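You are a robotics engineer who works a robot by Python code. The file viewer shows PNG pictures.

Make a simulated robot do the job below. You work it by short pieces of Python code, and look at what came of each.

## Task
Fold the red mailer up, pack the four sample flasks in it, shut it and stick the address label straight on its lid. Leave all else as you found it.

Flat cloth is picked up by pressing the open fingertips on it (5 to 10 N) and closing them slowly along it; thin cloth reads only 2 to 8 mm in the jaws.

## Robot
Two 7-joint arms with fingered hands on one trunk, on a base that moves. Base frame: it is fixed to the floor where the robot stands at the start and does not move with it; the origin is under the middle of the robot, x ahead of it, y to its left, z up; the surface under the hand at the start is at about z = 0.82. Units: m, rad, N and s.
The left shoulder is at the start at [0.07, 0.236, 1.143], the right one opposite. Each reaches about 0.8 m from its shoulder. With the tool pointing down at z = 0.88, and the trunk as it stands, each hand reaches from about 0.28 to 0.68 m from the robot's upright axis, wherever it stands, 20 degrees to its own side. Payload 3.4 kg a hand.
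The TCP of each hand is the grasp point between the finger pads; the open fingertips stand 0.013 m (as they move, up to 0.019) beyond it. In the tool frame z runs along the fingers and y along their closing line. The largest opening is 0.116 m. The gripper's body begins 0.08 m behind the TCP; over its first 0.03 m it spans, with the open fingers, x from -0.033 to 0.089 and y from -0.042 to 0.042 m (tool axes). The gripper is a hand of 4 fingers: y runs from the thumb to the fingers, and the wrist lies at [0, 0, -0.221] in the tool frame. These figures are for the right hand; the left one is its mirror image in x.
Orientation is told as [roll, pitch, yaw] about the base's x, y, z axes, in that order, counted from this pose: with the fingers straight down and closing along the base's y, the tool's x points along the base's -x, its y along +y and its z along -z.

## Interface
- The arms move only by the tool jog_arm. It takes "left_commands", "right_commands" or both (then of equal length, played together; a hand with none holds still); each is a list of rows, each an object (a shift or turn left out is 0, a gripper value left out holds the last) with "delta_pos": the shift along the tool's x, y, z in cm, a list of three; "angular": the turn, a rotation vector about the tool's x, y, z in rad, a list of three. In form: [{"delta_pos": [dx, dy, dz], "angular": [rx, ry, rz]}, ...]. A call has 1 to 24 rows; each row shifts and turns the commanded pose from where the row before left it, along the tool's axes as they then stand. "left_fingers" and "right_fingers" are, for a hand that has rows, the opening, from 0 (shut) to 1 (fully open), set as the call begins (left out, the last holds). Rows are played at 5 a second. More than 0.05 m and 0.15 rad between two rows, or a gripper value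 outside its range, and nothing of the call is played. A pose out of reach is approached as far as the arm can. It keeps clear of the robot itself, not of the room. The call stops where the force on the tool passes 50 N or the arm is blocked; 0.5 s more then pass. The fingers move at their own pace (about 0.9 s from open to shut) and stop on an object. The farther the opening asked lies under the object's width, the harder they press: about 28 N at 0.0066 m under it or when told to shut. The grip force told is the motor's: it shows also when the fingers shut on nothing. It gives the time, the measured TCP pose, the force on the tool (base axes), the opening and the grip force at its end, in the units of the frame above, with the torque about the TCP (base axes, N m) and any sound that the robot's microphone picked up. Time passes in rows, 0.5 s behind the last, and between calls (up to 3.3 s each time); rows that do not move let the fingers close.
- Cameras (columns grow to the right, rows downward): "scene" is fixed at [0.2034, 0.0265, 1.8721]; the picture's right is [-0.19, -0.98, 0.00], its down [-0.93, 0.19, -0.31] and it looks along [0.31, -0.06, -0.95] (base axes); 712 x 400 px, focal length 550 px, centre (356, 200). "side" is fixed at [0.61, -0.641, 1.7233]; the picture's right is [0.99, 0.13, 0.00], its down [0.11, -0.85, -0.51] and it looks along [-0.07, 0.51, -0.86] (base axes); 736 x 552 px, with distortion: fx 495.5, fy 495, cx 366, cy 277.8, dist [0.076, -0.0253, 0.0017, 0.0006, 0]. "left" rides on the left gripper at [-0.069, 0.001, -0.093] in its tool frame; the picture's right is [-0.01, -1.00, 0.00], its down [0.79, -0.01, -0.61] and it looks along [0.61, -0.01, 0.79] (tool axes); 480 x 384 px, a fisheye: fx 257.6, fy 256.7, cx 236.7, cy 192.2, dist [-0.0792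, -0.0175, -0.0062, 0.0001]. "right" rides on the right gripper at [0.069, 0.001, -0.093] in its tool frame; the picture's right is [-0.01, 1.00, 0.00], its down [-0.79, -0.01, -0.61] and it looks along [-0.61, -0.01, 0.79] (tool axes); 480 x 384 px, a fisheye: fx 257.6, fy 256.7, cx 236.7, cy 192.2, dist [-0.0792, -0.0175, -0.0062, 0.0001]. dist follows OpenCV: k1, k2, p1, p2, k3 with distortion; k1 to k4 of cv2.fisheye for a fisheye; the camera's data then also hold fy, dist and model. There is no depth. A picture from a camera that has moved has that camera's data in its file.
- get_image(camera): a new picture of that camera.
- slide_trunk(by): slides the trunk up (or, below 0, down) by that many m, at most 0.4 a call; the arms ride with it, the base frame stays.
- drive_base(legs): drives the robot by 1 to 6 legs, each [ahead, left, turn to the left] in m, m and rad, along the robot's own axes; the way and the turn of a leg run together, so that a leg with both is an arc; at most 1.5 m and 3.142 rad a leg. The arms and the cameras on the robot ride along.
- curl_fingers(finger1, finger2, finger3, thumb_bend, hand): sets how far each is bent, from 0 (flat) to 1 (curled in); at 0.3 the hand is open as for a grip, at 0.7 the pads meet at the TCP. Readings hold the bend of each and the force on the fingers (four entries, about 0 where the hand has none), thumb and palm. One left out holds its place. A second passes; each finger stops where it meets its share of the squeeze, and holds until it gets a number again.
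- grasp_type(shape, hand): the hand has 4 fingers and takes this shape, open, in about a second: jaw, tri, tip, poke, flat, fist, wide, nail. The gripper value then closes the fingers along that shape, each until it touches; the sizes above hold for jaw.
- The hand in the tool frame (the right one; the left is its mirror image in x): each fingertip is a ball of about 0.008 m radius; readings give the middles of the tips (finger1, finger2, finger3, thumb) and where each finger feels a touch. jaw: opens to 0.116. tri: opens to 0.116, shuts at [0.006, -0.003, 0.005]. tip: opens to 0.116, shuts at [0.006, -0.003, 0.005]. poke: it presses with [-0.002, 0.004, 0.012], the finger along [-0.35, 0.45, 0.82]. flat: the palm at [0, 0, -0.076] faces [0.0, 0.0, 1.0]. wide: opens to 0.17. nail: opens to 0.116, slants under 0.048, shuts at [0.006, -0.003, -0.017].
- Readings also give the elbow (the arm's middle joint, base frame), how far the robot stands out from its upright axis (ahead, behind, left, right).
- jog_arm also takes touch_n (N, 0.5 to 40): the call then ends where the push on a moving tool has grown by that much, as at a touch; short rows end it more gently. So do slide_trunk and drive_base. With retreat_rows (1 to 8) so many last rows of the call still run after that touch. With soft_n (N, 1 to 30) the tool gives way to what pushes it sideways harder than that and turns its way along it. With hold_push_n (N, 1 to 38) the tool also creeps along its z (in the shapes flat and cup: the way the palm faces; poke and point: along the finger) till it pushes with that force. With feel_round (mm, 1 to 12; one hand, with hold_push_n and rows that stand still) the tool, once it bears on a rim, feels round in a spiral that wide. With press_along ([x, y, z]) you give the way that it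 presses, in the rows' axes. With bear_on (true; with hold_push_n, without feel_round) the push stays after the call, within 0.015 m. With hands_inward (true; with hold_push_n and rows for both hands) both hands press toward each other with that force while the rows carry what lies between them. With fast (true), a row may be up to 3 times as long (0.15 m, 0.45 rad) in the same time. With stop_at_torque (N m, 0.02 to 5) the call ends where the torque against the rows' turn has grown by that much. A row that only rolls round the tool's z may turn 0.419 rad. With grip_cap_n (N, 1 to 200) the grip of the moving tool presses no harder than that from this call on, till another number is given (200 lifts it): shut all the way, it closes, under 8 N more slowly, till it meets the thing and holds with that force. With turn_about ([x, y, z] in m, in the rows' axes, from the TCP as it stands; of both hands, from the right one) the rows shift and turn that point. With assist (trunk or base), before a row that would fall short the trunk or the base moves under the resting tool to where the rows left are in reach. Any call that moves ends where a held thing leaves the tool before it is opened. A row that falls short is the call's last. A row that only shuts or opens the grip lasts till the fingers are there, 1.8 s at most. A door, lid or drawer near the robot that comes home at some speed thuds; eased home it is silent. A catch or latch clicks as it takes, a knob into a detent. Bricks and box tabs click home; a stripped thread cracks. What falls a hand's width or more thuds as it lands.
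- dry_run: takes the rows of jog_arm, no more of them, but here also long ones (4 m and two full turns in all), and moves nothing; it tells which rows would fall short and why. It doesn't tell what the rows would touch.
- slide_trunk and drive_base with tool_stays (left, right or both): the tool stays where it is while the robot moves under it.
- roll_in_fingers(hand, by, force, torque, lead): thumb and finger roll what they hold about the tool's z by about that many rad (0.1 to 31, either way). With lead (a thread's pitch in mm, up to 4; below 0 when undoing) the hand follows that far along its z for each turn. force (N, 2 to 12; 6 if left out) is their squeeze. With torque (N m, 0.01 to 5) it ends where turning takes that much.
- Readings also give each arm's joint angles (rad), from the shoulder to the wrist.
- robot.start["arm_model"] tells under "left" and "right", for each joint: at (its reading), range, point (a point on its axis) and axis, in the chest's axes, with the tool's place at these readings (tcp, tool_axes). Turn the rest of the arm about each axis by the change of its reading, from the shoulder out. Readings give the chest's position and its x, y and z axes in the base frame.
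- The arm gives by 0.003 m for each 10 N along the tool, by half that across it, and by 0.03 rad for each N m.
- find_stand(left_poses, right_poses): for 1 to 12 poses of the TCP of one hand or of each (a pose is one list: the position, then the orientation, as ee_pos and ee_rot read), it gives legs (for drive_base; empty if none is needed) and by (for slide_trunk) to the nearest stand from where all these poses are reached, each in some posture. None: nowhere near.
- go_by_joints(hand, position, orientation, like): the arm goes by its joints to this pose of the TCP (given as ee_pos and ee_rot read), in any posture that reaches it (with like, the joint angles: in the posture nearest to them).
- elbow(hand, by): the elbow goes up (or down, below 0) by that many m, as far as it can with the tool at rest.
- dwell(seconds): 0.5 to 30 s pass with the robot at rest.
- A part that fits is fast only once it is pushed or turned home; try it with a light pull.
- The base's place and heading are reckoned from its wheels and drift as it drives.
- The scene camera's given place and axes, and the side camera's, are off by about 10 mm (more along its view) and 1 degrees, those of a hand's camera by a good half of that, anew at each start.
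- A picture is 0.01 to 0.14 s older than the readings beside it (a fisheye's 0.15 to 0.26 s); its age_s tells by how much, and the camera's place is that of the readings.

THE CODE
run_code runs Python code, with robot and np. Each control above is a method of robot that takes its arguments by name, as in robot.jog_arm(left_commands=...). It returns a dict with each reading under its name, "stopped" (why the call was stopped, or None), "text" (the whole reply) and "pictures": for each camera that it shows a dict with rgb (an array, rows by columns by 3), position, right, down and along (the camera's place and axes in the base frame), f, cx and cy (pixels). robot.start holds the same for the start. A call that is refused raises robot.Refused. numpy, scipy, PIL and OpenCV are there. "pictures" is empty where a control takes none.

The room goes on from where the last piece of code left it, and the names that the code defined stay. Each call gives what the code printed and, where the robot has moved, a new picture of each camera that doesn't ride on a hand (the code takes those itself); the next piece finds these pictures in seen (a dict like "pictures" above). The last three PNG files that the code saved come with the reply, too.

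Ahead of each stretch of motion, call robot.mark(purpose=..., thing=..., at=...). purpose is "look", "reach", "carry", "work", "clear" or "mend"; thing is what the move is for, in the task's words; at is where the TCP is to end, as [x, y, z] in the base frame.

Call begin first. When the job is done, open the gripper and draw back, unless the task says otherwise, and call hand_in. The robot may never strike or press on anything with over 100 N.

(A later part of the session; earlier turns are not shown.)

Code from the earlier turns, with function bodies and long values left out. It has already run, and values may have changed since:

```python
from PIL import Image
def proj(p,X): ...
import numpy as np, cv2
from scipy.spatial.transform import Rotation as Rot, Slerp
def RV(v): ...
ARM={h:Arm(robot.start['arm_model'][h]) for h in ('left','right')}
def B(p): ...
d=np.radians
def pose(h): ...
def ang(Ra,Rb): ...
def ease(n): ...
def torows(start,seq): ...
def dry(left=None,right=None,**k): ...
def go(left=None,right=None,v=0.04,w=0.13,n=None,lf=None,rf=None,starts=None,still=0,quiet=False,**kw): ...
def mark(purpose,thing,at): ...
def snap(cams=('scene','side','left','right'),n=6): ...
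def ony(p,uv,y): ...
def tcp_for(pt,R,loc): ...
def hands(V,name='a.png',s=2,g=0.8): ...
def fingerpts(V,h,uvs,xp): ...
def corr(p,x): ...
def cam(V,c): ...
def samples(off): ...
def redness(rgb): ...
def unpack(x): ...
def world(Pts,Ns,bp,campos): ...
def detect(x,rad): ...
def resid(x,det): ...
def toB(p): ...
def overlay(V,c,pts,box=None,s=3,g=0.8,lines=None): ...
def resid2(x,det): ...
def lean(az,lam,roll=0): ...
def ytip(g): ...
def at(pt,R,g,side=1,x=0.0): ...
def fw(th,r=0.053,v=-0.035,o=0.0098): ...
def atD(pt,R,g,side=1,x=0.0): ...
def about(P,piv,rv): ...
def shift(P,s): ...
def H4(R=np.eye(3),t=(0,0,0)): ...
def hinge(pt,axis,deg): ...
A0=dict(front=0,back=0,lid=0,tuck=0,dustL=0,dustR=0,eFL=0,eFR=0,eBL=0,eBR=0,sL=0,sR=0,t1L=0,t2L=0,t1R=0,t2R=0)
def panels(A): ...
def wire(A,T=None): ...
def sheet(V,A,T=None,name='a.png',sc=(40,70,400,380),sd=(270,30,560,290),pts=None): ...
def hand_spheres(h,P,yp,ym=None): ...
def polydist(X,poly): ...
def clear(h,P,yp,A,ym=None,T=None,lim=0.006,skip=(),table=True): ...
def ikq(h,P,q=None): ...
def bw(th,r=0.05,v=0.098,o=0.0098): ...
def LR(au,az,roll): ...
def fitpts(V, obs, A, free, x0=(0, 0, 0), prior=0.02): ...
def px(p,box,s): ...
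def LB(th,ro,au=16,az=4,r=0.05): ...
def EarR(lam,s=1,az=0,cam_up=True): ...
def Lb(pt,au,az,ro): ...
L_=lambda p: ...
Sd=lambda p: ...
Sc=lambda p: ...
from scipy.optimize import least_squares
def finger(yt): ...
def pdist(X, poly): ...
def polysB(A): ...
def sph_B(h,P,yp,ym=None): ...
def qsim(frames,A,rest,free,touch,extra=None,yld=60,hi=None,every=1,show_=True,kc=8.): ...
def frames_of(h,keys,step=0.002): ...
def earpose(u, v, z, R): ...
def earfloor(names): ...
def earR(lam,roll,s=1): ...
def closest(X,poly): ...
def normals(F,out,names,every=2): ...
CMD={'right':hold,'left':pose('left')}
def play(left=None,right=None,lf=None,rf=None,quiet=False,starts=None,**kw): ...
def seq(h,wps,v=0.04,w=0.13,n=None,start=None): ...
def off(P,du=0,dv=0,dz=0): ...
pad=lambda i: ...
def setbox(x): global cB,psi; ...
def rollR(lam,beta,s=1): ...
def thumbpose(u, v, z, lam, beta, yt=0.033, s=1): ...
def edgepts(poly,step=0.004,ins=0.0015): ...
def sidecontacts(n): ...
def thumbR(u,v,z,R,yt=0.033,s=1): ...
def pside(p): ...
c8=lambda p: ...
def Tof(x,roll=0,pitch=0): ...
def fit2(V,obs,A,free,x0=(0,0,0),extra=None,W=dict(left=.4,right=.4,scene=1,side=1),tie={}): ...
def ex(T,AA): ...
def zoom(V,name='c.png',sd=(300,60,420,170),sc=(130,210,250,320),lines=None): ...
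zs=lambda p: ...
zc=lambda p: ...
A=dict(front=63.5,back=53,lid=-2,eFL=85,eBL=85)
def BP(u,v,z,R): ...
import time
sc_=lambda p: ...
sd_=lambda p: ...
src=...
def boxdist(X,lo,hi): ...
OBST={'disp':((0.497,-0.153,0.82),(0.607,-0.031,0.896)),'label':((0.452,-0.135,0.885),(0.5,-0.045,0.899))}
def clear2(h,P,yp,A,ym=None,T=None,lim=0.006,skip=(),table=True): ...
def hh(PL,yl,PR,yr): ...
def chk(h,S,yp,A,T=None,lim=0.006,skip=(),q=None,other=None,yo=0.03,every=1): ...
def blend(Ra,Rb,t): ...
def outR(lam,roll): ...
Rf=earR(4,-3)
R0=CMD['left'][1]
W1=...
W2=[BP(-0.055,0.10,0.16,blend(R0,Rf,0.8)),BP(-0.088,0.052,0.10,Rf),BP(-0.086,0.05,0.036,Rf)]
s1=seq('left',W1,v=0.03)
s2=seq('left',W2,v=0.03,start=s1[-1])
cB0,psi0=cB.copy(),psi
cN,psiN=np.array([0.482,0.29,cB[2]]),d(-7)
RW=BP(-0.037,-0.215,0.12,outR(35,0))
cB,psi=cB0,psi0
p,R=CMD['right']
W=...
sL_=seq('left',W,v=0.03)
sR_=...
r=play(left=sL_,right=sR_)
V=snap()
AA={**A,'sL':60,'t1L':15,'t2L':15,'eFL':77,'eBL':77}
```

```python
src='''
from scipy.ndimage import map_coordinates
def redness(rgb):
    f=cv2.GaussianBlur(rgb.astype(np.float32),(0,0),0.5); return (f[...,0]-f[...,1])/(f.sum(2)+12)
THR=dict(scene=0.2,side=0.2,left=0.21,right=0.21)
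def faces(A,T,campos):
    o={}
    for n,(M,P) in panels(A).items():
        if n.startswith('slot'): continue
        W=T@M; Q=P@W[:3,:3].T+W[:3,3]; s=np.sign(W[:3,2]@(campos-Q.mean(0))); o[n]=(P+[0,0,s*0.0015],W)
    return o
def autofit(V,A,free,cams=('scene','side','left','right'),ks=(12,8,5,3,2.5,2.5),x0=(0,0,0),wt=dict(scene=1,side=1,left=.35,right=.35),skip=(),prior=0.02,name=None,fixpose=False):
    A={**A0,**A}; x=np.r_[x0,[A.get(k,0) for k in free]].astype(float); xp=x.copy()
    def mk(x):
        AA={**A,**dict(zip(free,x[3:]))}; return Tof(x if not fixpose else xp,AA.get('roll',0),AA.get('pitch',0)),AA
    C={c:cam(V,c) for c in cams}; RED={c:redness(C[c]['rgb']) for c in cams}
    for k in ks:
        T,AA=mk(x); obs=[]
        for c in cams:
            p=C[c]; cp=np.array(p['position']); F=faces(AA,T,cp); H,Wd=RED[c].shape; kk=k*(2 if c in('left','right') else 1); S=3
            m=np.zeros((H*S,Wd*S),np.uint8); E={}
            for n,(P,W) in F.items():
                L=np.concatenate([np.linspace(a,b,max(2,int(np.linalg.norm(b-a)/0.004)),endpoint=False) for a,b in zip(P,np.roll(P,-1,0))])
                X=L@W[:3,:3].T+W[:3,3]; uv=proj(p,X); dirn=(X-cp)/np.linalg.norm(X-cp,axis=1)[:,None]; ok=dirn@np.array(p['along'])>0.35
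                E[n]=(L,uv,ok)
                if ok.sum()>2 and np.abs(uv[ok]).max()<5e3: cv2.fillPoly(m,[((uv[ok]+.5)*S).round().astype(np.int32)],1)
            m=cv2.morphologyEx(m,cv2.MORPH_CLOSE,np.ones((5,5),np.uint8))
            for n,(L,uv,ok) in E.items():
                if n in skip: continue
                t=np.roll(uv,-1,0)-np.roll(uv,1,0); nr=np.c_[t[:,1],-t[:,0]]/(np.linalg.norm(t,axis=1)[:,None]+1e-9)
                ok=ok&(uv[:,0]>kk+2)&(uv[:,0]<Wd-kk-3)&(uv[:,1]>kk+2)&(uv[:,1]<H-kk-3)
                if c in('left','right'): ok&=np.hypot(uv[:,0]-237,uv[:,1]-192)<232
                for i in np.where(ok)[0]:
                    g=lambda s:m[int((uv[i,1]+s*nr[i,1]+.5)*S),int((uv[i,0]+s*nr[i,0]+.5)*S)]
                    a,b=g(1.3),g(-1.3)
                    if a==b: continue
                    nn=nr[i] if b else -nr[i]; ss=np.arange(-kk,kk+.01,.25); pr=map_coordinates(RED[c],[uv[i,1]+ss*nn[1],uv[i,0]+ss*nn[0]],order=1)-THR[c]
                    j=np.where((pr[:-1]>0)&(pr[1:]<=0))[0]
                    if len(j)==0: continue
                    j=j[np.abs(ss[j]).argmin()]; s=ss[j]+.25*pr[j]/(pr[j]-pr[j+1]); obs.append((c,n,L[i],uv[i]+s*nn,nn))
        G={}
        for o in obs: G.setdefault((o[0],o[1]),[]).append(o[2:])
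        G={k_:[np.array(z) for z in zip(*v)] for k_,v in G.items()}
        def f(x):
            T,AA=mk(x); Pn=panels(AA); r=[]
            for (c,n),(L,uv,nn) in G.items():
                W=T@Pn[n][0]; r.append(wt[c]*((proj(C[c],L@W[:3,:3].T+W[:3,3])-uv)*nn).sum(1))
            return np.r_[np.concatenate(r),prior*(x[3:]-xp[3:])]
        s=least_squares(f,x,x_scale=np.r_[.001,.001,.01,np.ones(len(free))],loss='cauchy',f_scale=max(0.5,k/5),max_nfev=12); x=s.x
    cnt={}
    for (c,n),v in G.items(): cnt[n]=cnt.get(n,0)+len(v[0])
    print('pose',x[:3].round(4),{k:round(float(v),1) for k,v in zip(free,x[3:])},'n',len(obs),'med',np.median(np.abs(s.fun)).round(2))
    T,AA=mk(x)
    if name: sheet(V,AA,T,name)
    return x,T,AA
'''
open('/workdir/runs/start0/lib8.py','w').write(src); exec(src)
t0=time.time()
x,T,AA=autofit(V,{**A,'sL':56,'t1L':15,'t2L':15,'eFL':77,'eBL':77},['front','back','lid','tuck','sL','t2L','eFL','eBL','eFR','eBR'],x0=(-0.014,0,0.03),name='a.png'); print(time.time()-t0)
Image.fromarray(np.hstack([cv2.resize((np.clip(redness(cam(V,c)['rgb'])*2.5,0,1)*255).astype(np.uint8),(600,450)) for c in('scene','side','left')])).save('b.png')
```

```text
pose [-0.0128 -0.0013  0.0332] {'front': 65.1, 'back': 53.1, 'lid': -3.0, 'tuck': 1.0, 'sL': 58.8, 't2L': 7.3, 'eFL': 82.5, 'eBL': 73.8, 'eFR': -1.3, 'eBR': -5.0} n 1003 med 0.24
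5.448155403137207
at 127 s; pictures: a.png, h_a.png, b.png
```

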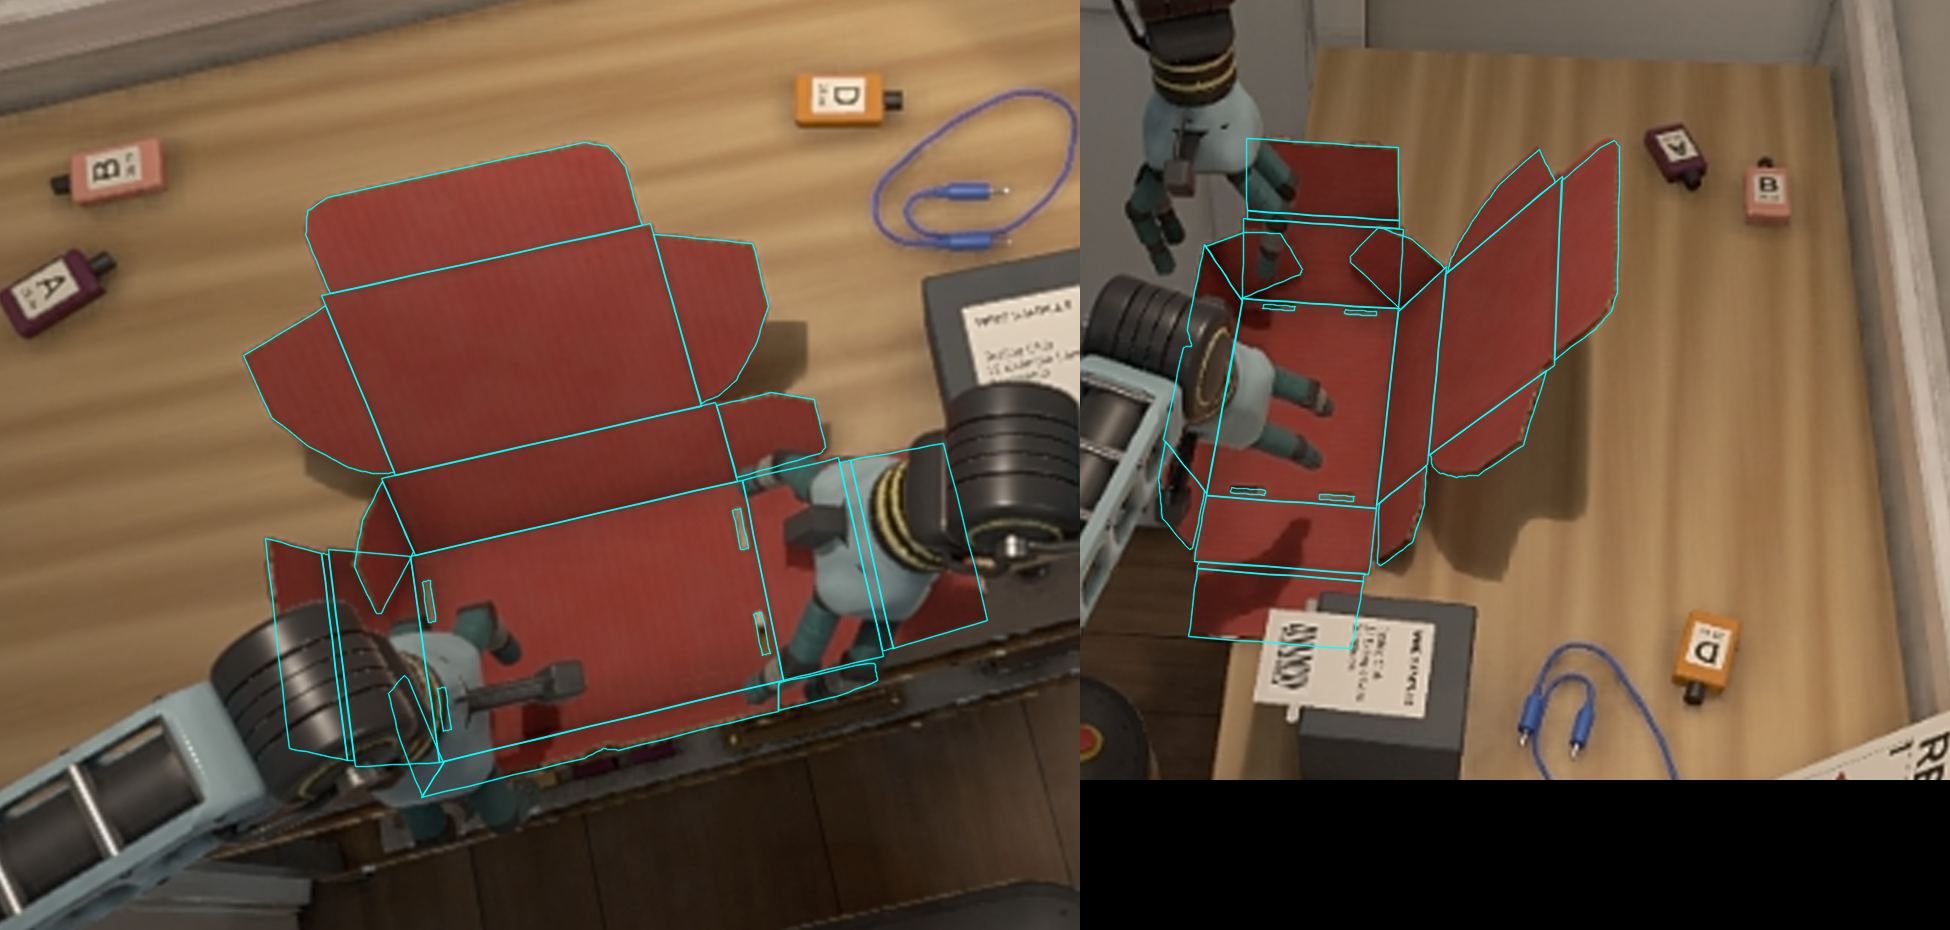

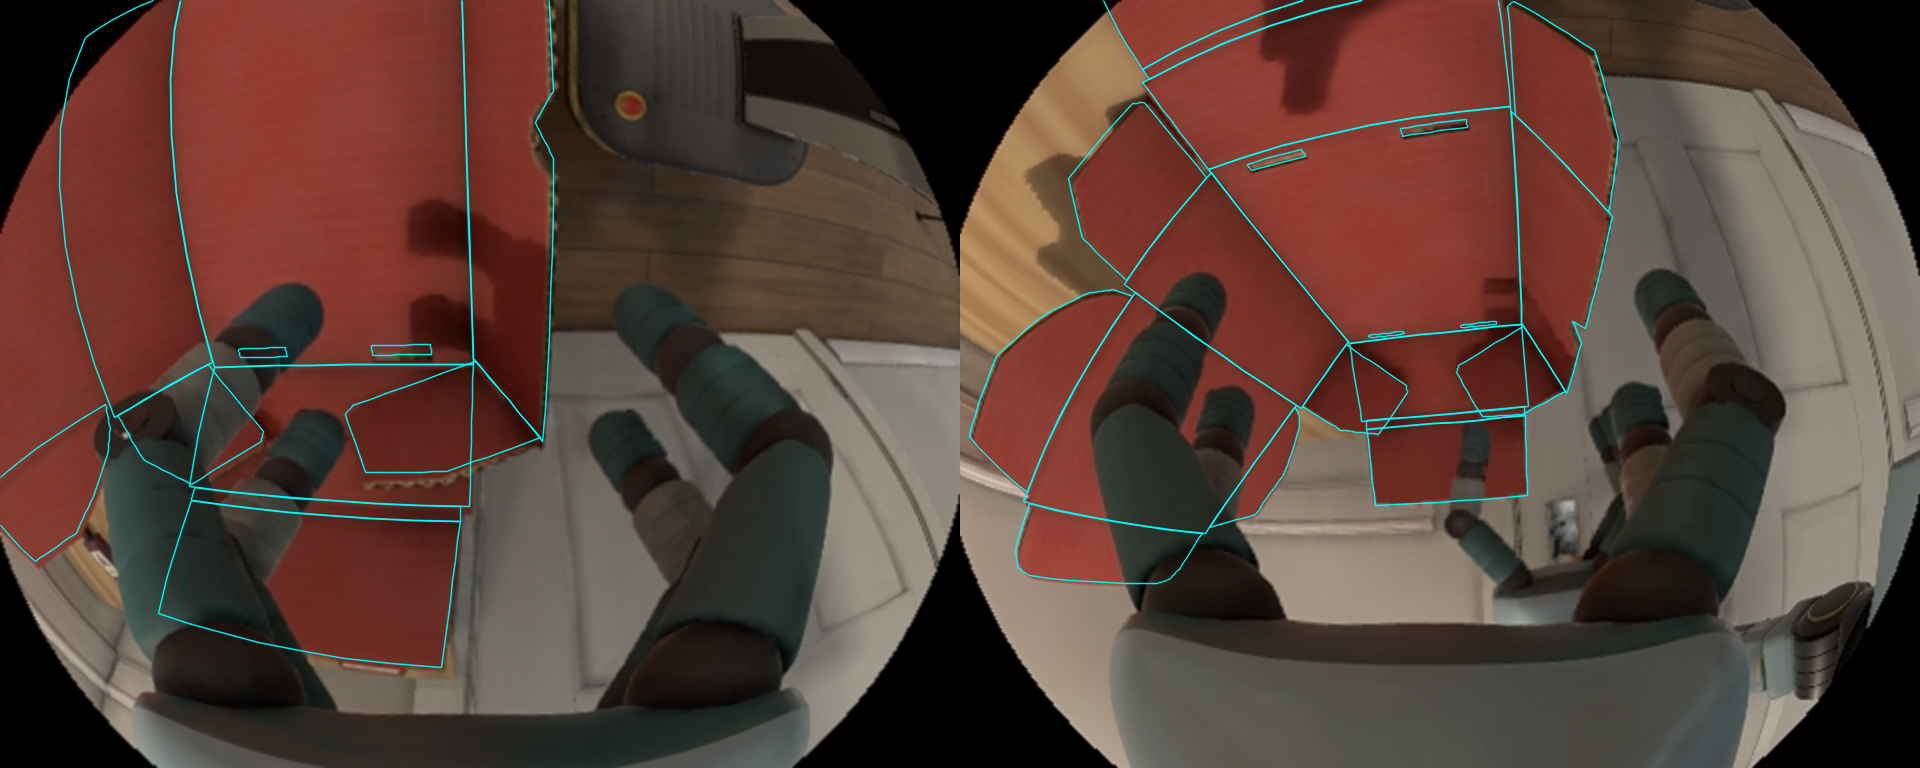

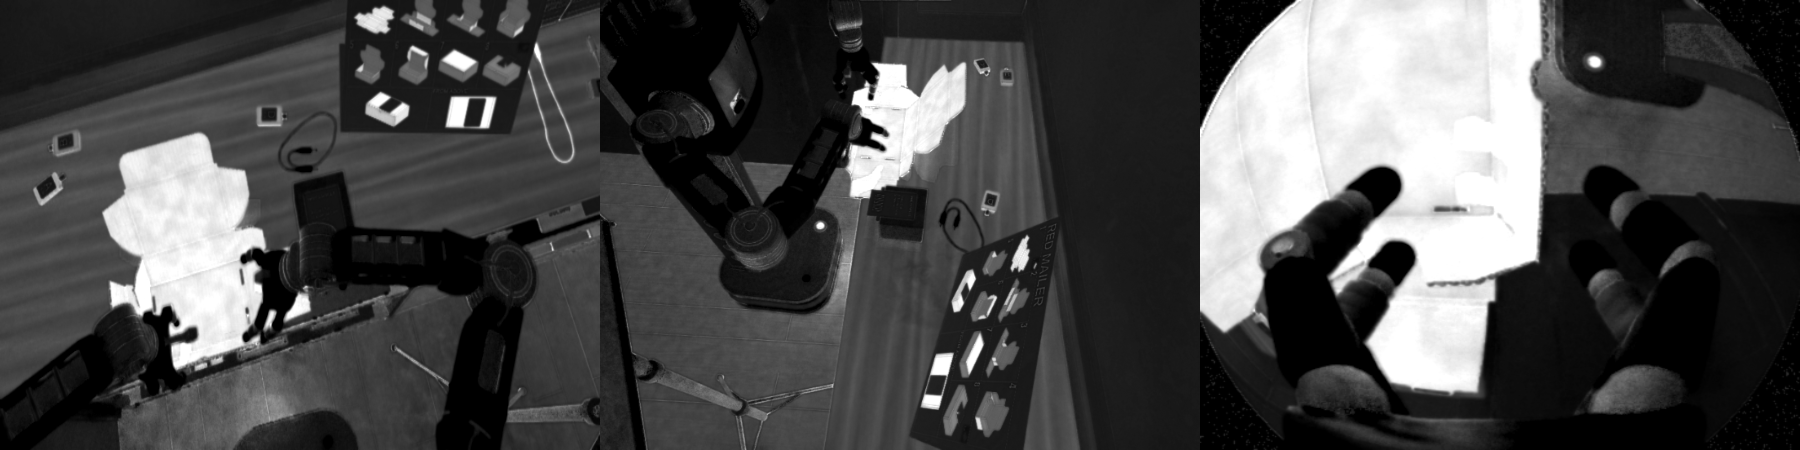

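```python
setbox(x); A={k:round(float(v),1) for k,v in AA.items()}; A.update(eFL=77,eBL=75,eFR=0,eBR=0,tuck=0,t1L=11,t2L=11)
Rf=earR(7,0)
P1=BP(-0.0855,0.042,0.041,Rf)
s=seq('left',[P1],v=0.02); chk('left',s,0.03,A,other=[pose('right')],yo=0.06)
mark('reach','red mailer (front wall)',P1[0])
r=play(left=s,lf=0.27,grip_cap_n=26)
r=play(left=[off(P1,0,0,0.001),off(P1,0,0,0.002),off(P1,0,0,0.003),off(P1,0,0,0.003)],lf=0.0)
V=snap(); x,T,AA=autofit(V,{**A,'front':80},['front','back','lid','sL','pitch'],x0=(-0.01,0,0),name='a.png')
```

```text
box [0.4488 0.2113 0.823 ] 0.0352
0 [-0.074  0.053  0.089] e0 j4 2.40 j6 1.39 j7 -1.95 el 0.55 |  | cam/f2d:88
1 [-0.078  0.049  0.07 ] e0 j4 2.40 j6 1.34 j7 -1.93 el 0.55 | f3t-front:6 | cam/f2t:76
2 [-0.083  0.045  0.052] e0 j4 2.40 j6 1.29 j7 -1.91 el 0.55 |  | cam/f2t:65
3 [-0.086  0.042  0.041] e0 j4 2.39 j6 1.26 j7 -1.90 el 0.55 |  | cam/f2t:60
4 rows
t 127.9 stopped None base [0.0315, 0.0673, -0.003] chest [0.034, 0.0679, 1.1375]
  left pos [0.3641, 0.2504, 0.8642] rot [-0.001, -0.118, -1.535] F [0.2, -1.5, -0.6] M [0.0, 0.0, 0.0] gap 0.0444 gf 0.1 ff [0.0, 0.0, 0.0, 0.0, 0.1, 0.0]
     q [1.693, 1.169, -1.906, 2.388, -1.662, 1.272, -1.895] elbow [0.234, 0.5453, 1.1463]
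  > left joints allow a turn about the tool's z of: [1.047, -4.887]
4 rows
t 129.3 stopped None base [0.0315, 0.0673, -0.003] chest [0.034, 0.0679, 1.1375]
  left pos [0.3635, 0.2505, 0.8671] rot [-0.001, -0.118, -1.535] F [-0.4, 0.3, -0.2] M [0.02, 0.02, -0.03] gap 0.004 gf 0.1 ff [0.0, 0.3, 0.0, 0.0, 0.4, 0.1]
     q [1.698, 1.173, -1.901, 2.391, -1.655, 1.278, -1.894] elbow [0.2305, 0.5485, 1.1432]
  > left_touch: [-, [0.0194, 0.0037, 0.0082], -, [-0.0192, -0.0043, 0.0019]]
  > left joints allow a turn about the tool's z of: [1.047, -4.887]
pose [ 0.0003 -0.0004  0.0015] {'front': 64.7, 'back': 51.9, 'lid': -1.1, 'sL': 59.1, 'pitch': 0.2} n 972 med 0.28
at 129 s; pictures: scene, side, a.png, h_a.png
```

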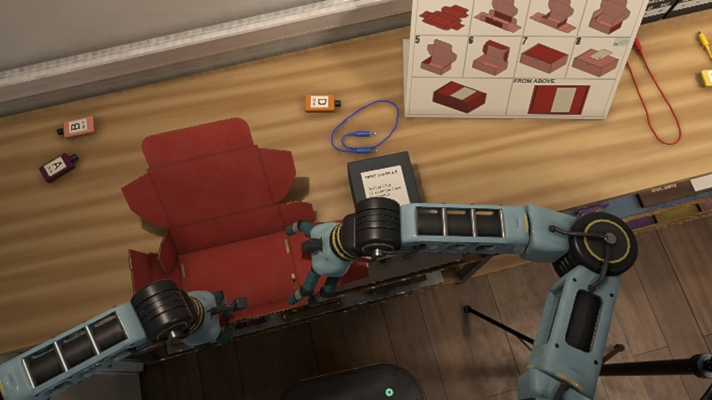

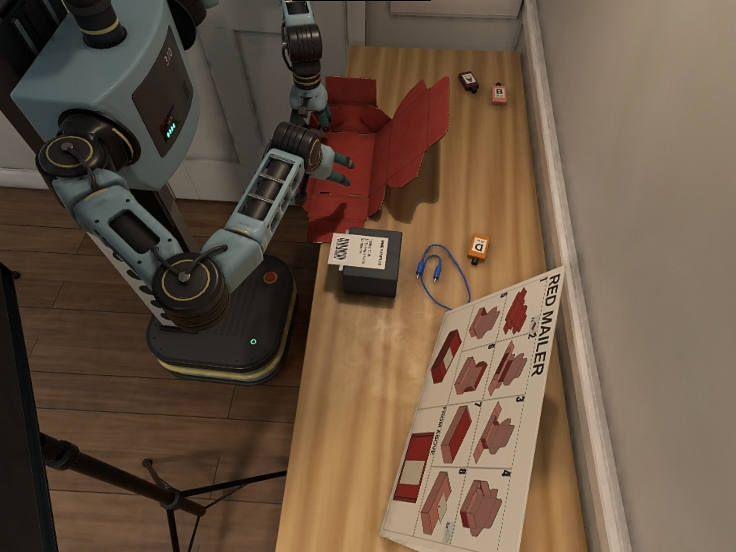

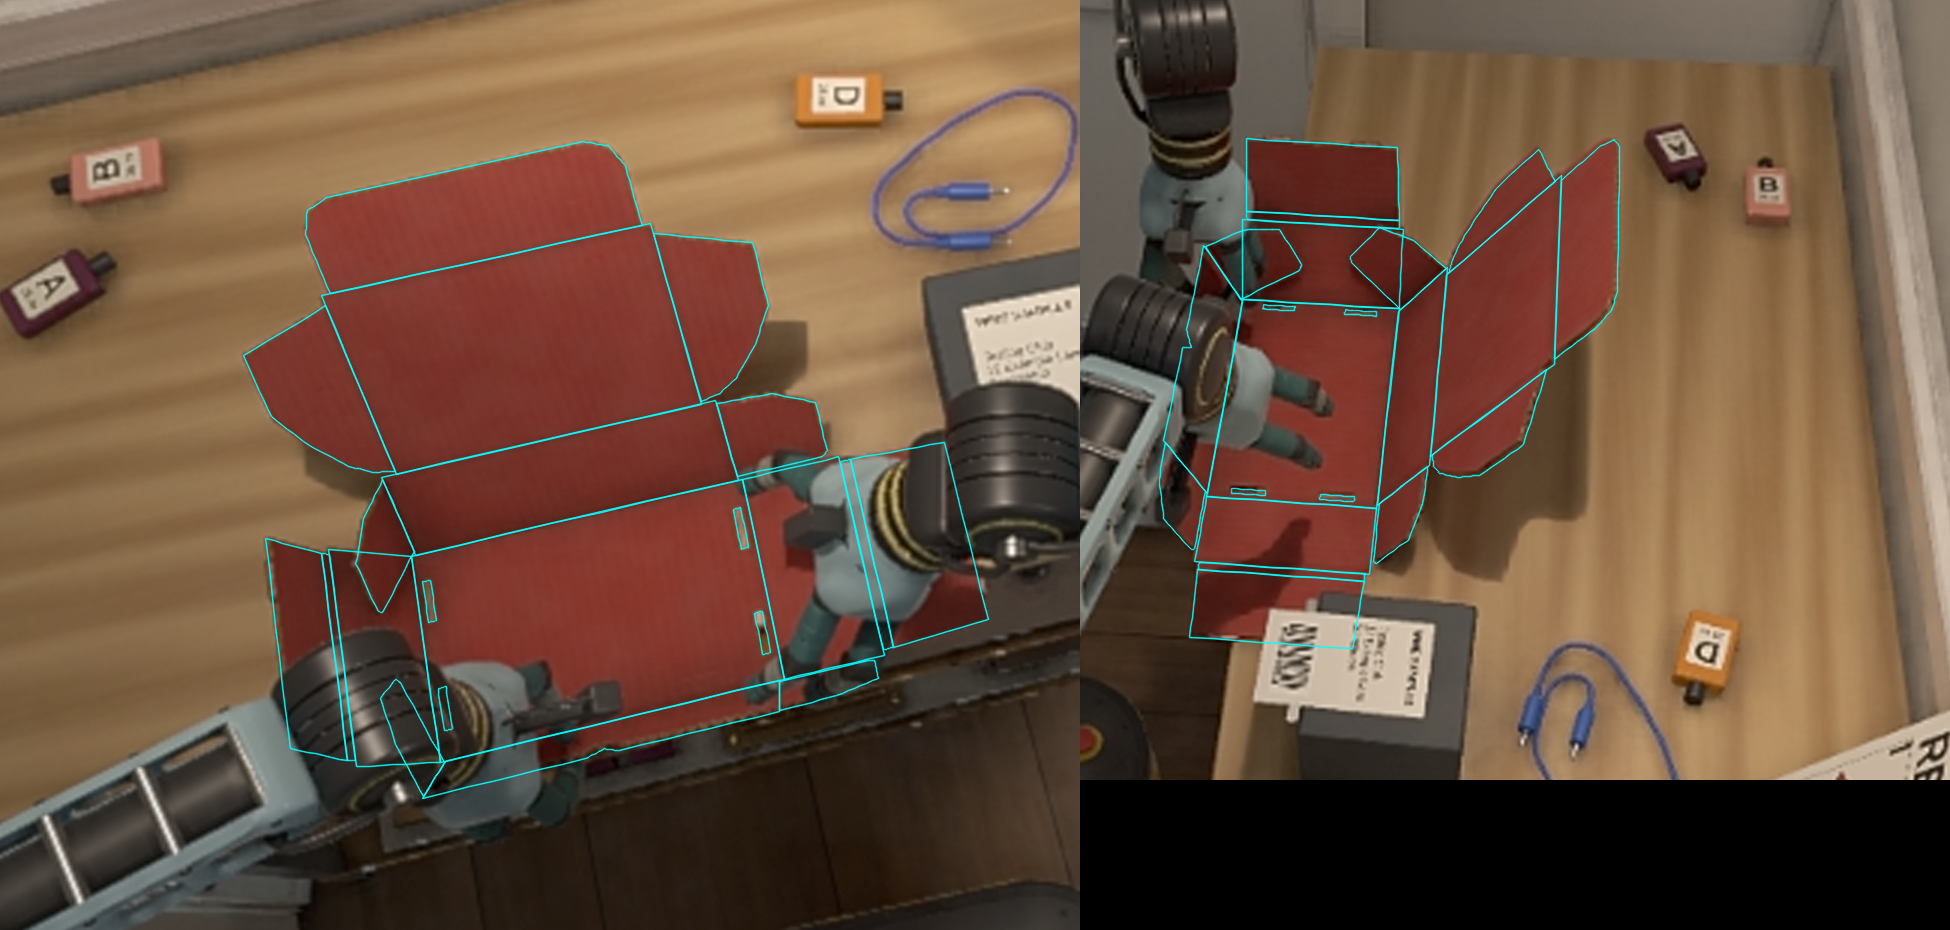

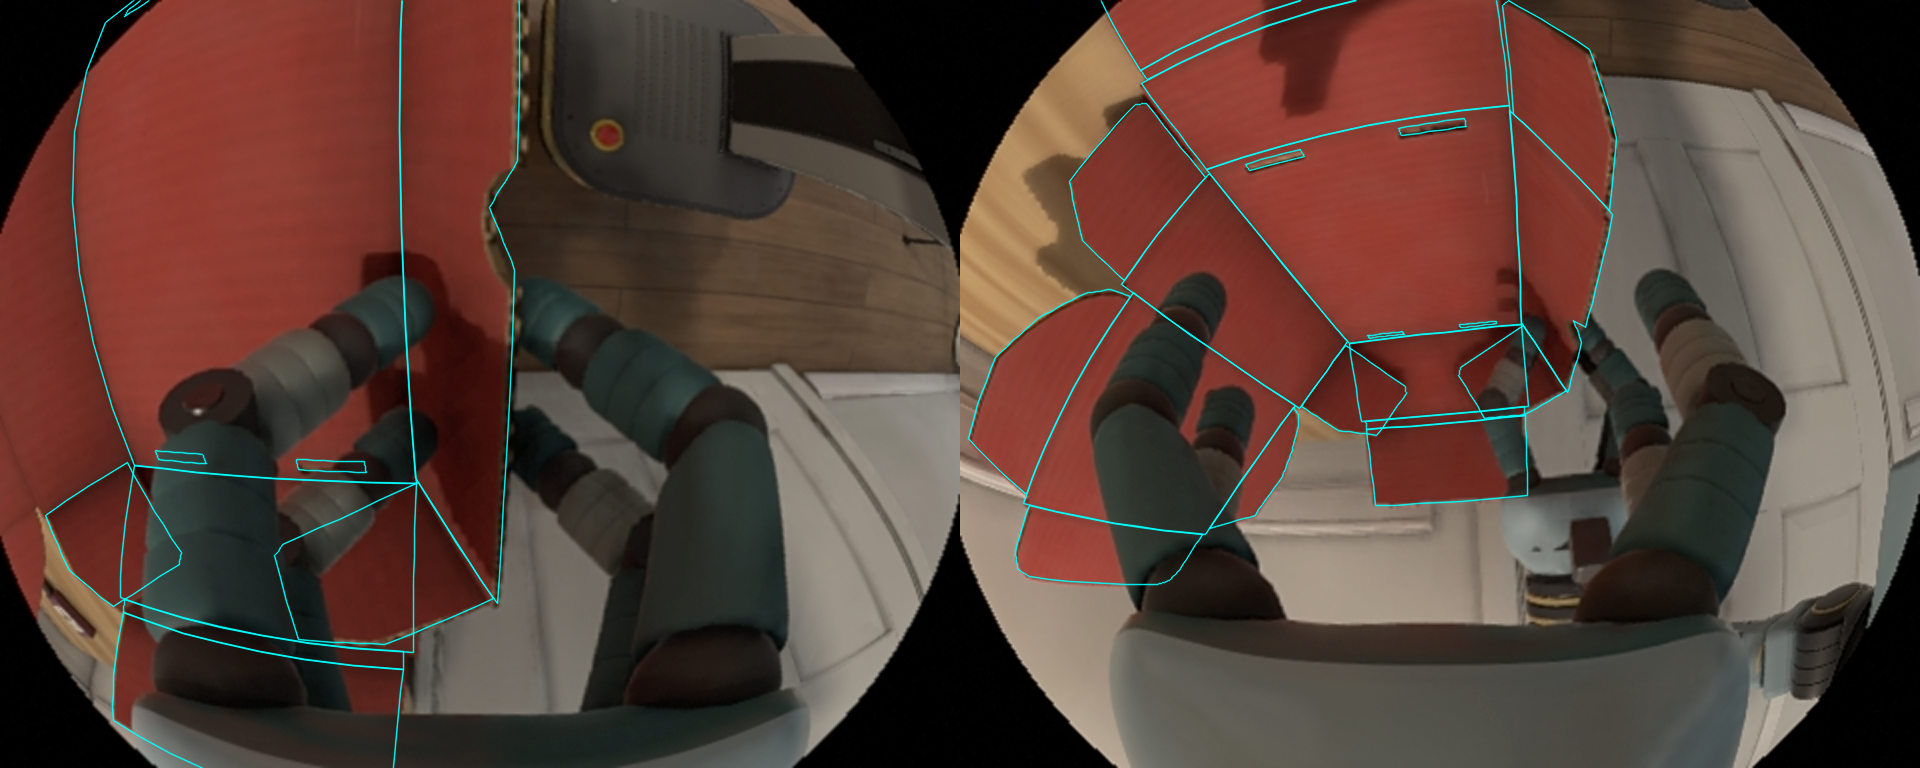

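```python
setbox(x); cB0,psi0=cB.copy(),psi
cB,psi=cN.copy(),psiN; P2=BP(-0.067,0.042,0.048,earR(7,0)); cB,psi=cB0,psi0
P0=CMD['left']; Pm=(P0[0]*0.6+P2[0]*0.4+[-0.006,0.004,0.002],blend(P0[1],P2[1],0.4))
mark('carry','red mailer',P2[0])
s=[P0,off(P0,0,0,0.001)]+seq('left',[Pm,P2],v=0.016,start=off(P0,0,0,0.001))
r=play(left=s,lf=0.0)
V=snap(); cB,psi=cN.copy(),psiN
x,T,AA=autofit(V,{**A,'front':80},['front','back','lid','sL','pitch'],x0=(0.008,0,0),name='a.png')
```

```text
box [0.4491 0.2109 0.823 ] 0.0368
10 rows
t 131.9 stopped None base [0.0315, 0.0673, -0.003] chest [0.0339, 0.0694, 1.1386]
  left pos [0.4238, 0.339, 0.8722] rot [-0.002, -0.123, -1.695] F [0.3, 0.1, -0.4] M [-0.01, -0.05, -0.03] gap 0.0011 gf 25.9 ff [24.7, 24.3, 23.7, 0.0, 25.0, 0.0]
     q [1.721, 1.314, -1.892, 2.124, -1.536, 1.325, -2.475] elbow [0.1961, 0.5603, 1.1478]
  > left_touch: [[-0.0187, 0.0017, 0.0032], [0.0196, 0.0032, 0.0046], [0.0175, -0.0012, 0.0025], [-0.0183, -0.0018, 0.0039]]
  > left joints allow a turn about the tool's z of: [0.524, -5.411]
pose [ 0.0056 -0.0009 -0.0204] {'front': 82.0, 'back': 52.0, 'lid': -1.9, 'sL': 56.5, 'pitch': -0.2} n 1113 med 0.29
at 132 s; pictures: scene, side, a.png, h_a.png
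```

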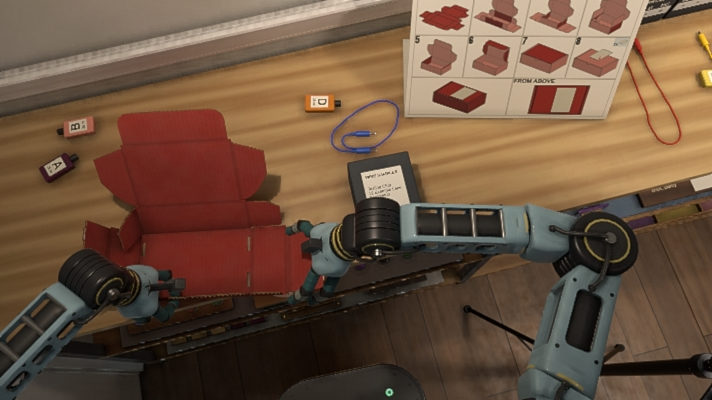

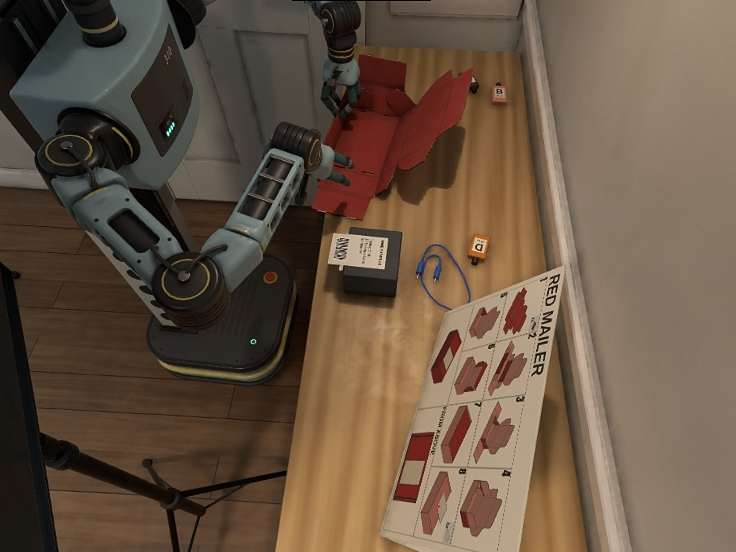

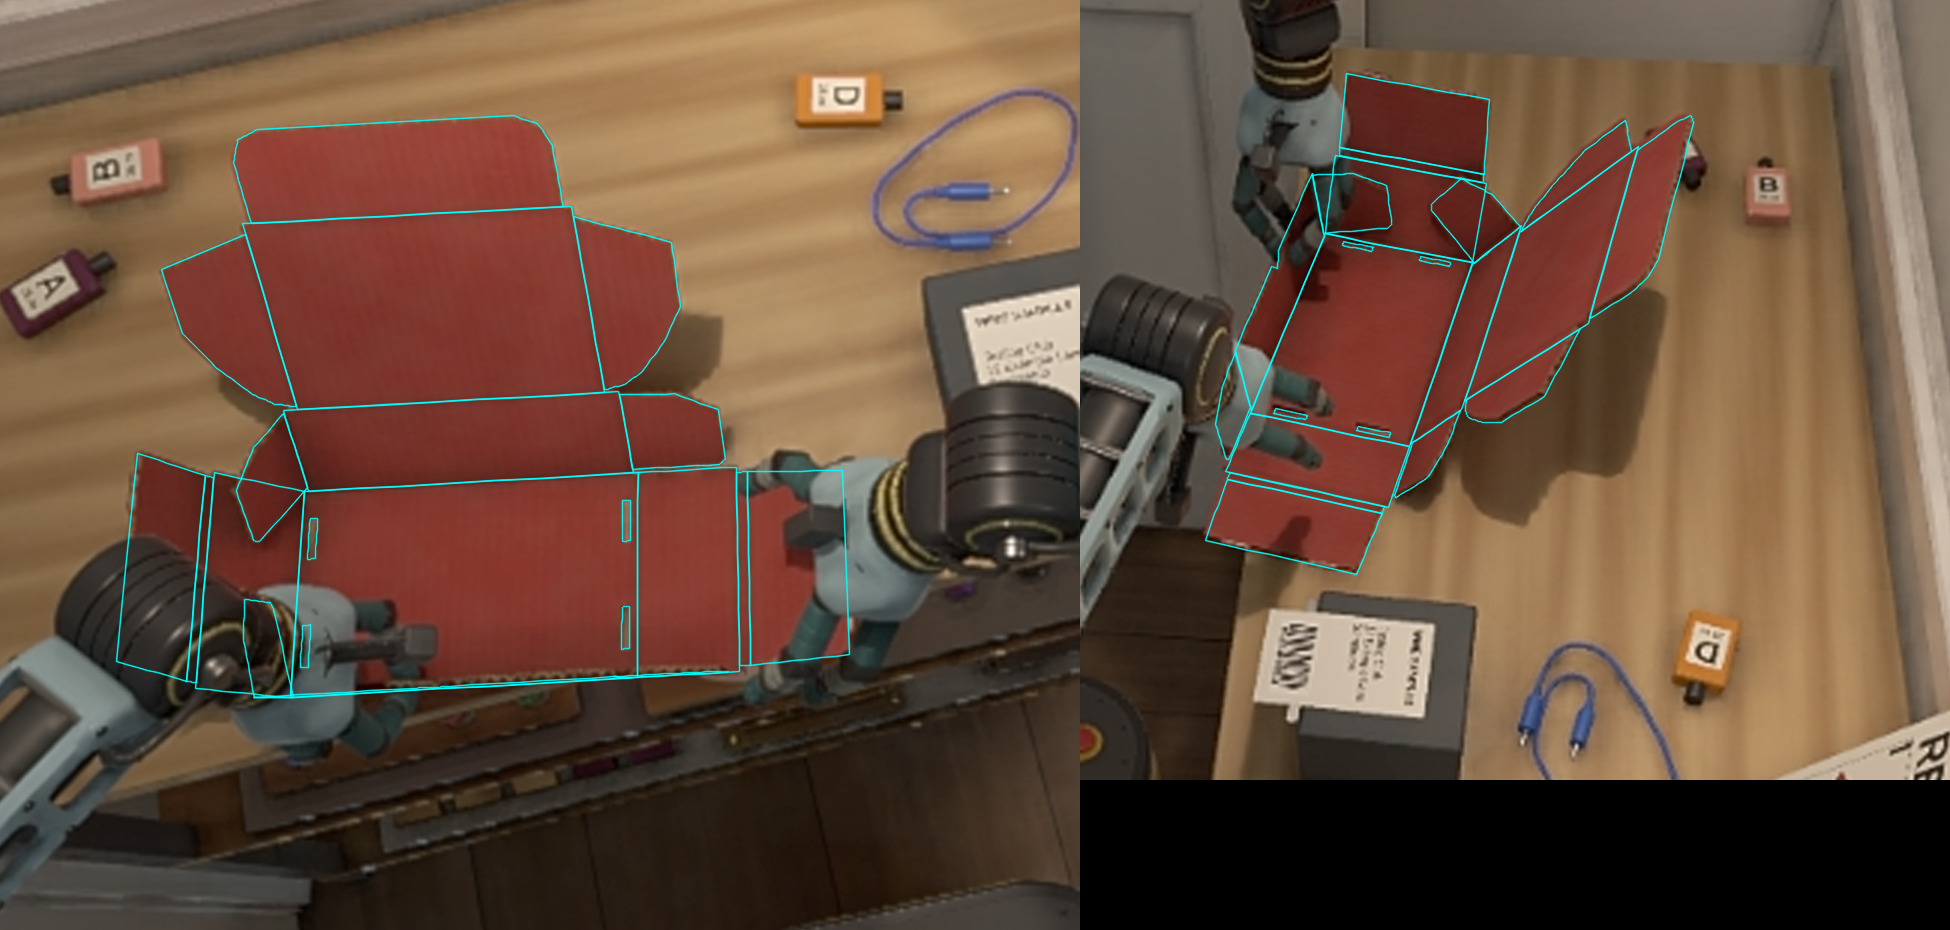

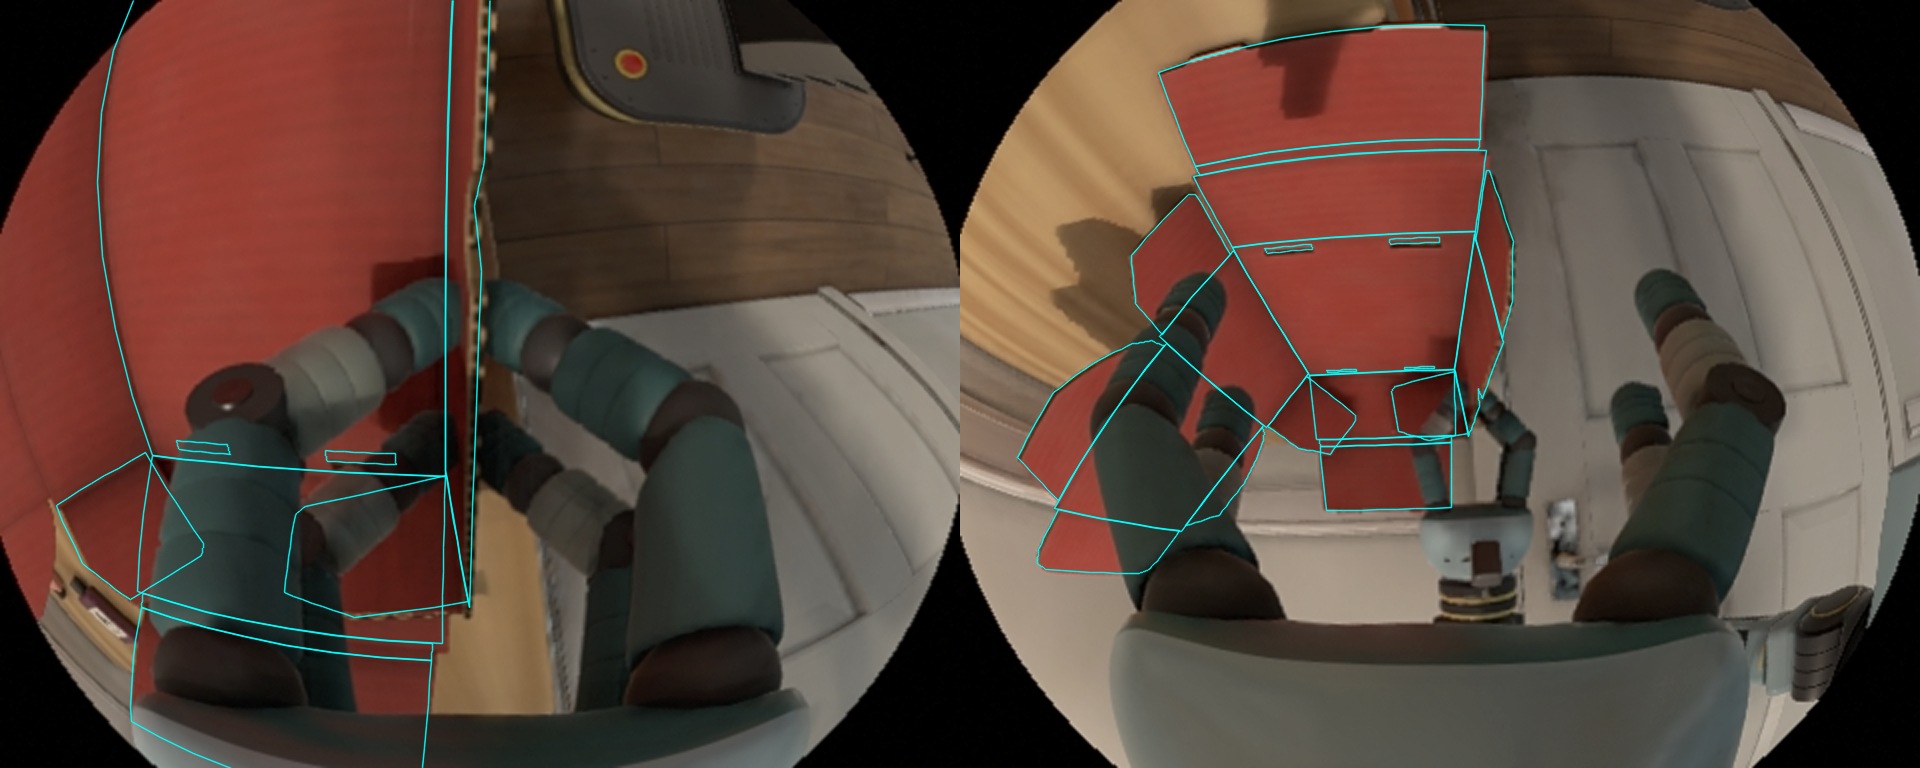

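```python
setbox(x); A.update(front=85,back=52,lid=-2,sL=56.5)
def tipat(p,R,loc): return (B(p)-R@np.array(loc),R)
NU=(-0.019,0.045,0.005); FU=(-0.019,-0.045,0.005)
def wallpt(which,a,h,r,phi):
    s=1 if which=='back' else -1; eh=np.array([s*np.cos(d(a)),0,np.sin(d(a))]); n=np.array([-s*np.sin(d(a)),0,np.cos(d(a))])
    return np.array([s*0.067,-0.106,-0.0015])+h*eh+r*(np.cos(d(phi))*np.array([0,-1,0])+np.sin(d(phi))*n)
Ra=outR(35,0)
Wf=[tipat((-0.092,-0.17,0.085),Ra,NU),tipat(wallpt('front',85,0.043,0.042,-26),Ra,NU)]
Wf2=[tipat(wallpt('front',85,0.042,0.04,ph),Ra,NU) for ph in(10,45,80,110,132)]
Wf3=[tipat((-0.035,-0.125,0.043),Ra,NU),tipat((-0.03,-0.165,0.045),outR(35,3),NU),tipat((0.085,-0.192,0.034),outR(35,14),FU),tipat((0.108,-0.183,0.028),outR(35,22),FU)]
sa=seq('right',Wf,v=0.03); sb=seq('right',Wf2,v=0.016,start=sa[-1]); sc=seq('right',Wf3,v=0.025,start=sb[-1])
chk('right',sa,0.045,A,lim=0.01,other=[CMD['left']],yo=0.009); print()
chk('right',sb,0.045,A,lim=0.01,skip=('eFR',),other=[CMD['left']],yo=0.009); print()
chk('right',sc,0.045,{**A,'eFR':77},lim=0.01); print()
Wb=[tipat(wallpt('back',52,0.046,0.043,-24),outR(35,22),FU)]
Wb2=[tipat(wallpt('back',52,h,0.04,ph),outR(35,ro),FU) for ph,h,ro in((10,0.043,18),(45,0.039,12),(80,0.035,6),(110,0.032,2),(134,0.031,0))]
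sd1=seq('right',Wb,v=0.016,start=sc[-1]); sd2=seq('right',Wb2,v=0.016,start=sd1[-1])
chk('right',sd1,0.045,{**A,'eFR':77},lim=0.01); print()
chk('right',sd2,0.045,{**A,'eFR':77},lim=0.01,skip=('eBR',),other=[CMD['left']],yo=0.009)
```

```text
box [0.4874 0.2884 0.823 ] -0.1425
0 [-0.041 -0.206  0.104] e0 j4 2.11 j6 1.01 j7 1.50 el -0.33 |  | cam/f2t:149
1 [-0.046 -0.193  0.085] e0 j4 2.11 j6 0.97 j7 1.56 el -0.32 |  | cam/f2t:143
2 [-0.048 -0.181  0.066] e0 j4 2.08 j6 0.94 j7 1.59 el -0.31 |  | cam/f2t:141
3 [-0.046 -0.169  0.045] e0 j4 2.03 j6 0.91 j7 1.60 el -0.29 |  | cam/block:142
4 [-0.044 -0.162  0.033] e0 j4 1.99 j6 0.89 j7 1.59 el -0.29 | f2d-eFR:9 f2t-eFR:9 tht-sR:10 tht-t1R:10 | cam/block:136

0 [-0.035 -0.164  0.033] e0 j4 1.96 j6 0.88 j7 1.55 el -0.29 |  | cam/block:140
1 [-0.02  -0.164  0.034] e0 j4 1.91 j6 0.88 j7 1.49 el -0.29 |  | cam/block:142
2 [-0.005 -0.158  0.035] e0 j4 1.84 j6 0.88 j7 1.44 el -0.28 |  | cam/f2p:139
3 [ 0.006 -0.149  0.036] e0 j4 1.78 j6 0.89 j7 1.41 el -0.27 |  | cam/f2p:132
4 [ 0.013 -0.135  0.037] e0 j4 1.71 j6 0.89 j7 1.39 el -0.25 |  | cam/f2p:121
5 [ 0.013 -0.12   0.037] e0 j4 1.66 j6 0.89 j7 1.40 el -0.24 |  | cam/f2p:108
6 [ 0.01  -0.105  0.037] e0 j4 1.63 j6 0.89 j7 1.42 el -0.23 |  | cam/f2p:96
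7 [ 0.004 -0.098  0.036] e0 j4 1.63 j6 0.89 j7 1.45 el -0.22 |  | f1t/f2t:88

0 [ 0.006 -0.112  0.036] e0 j4 1.67 j6 0.90 j7 1.43 el -0.24 | f1d-eFR:9 f1t-eFR:2 f2d-eFR:-4 f2t-eFR:10 | 
1 [ 0.009 -0.136  0.036] e0 j4 1.73 j6 0.89 j7 1.41 el -0.26 | f2d-eFR:1 f2t-eFR:-6 | 
2 [ 0.012 -0.161  0.036] e0 j4 1.77 j6 0.90 j7 1.35 el -0.28 |  | 
3 [ 0.015 -0.184  0.036] e0 j4 1.79 j6 0.91 j7 1.28 el -0.3 |  cam-LABEL:14 | 
4 [ 0.03  -0.207  0.038] e0 j4 1.67 j6 0.99 j7 1.11 el -0.3 | tht-t2R:9 tht-table:9 cam-DISP:2 cam-LABEL:-11 | 
5 [ 0.05  -0.208  0.038] e0 j4 1.47 j6 1.09 j7 0.99 el -0.29 | tht-table:5 cam-DISP:-17 cam-LABEL:-16 | 
6 [ 0.063 -0.201  0.038] e0 j4 1.31 j6 1.17 j7 0.93 el -0.27 | thd-table:10 tht-table:2 cam-DISP:-17 cam-LABEL:1 | 

0 [ 0.064 -0.189  0.037] e0 j4 1.28 j6 1.16 j7 0.93 el -0.26 | f3t-eBR:6 thd-table:8 tht-table:0 cam-DISP:-14 cam-LABEL:9 | 
1 [ 0.064 -0.176  0.035] e0 j4 1.24 j6 1.16 j7 0.94 el -0.24 | f3d-eBR:7 f3t-eBR:7 thd-table:7 tht-table:-1 cam-DISP:-2 | 
2 [ 0.065 -0.163  0.034] e0 j4 1.20 j6 1.15 j7 0.94 el -0.23 | f3d-eBR:6 f3t-eBR:8 thd-table:6 tht-table:-2 cam-DISP:11 | 

0 [ 0.056 -0.164  0.038] e0 j4 1.29 j6 1.12 j7 0.99 el -0.24 | tht-table:3 cam-DISP:11 | cam/f2t:156
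1 [ 0.042 -0.164  0.044] e0 j4 1.41 j6 1.08 j7 1.06 el -0.25 |  cam-DISP:15 | cam/f2t:146
2 [ 0.028 -0.157  0.048] e0 j4 1.53 j6 1.02 j7 1.15 el -0.26 |  | cam/f2t:135
3 [ 0.019 -0.146  0.049] e0 j4 1.60 j6 0.96 j7 1.24 el -0.26 | f2t-eFR:4 | cam/f2d:124
4 [ 0.012 -0.132  0.048] e0 j4 1.64 j6 0.92 j7 1.32 el -0.25 | f2d-eFR:2 f2t-eFR:-7 | cam/f2d:112
5 [ 0.011 -0.117  0.044] e0 j4 1.63 j6 0.89 j7 1.37 el -0.24 | f1t-eFR:6 f2d-eFR:-0 f2t-eFR:6 | cam/f2p:101
6 [ 0.014 -0.104  0.038] e0 j4 1.60 j6 0.87 j7 1.40 el -0.22 | f1d-eFR:-1 f1t-eFR:-8 f2d-eFR:5 | cam/f2p:95
7 [ 0.018 -0.097  0.034] e0 j4 1.56 j6 0.86 j7 1.39 el -0.22 | tht-back:6 f1d-eFR:-9 f1p-eFR:9 f1t-eFR:-3 f2d-eFR:9 f2p-eFR:10 | f1d/f2t:91
at 132 s; pictures: none, as the robot has not moved
```

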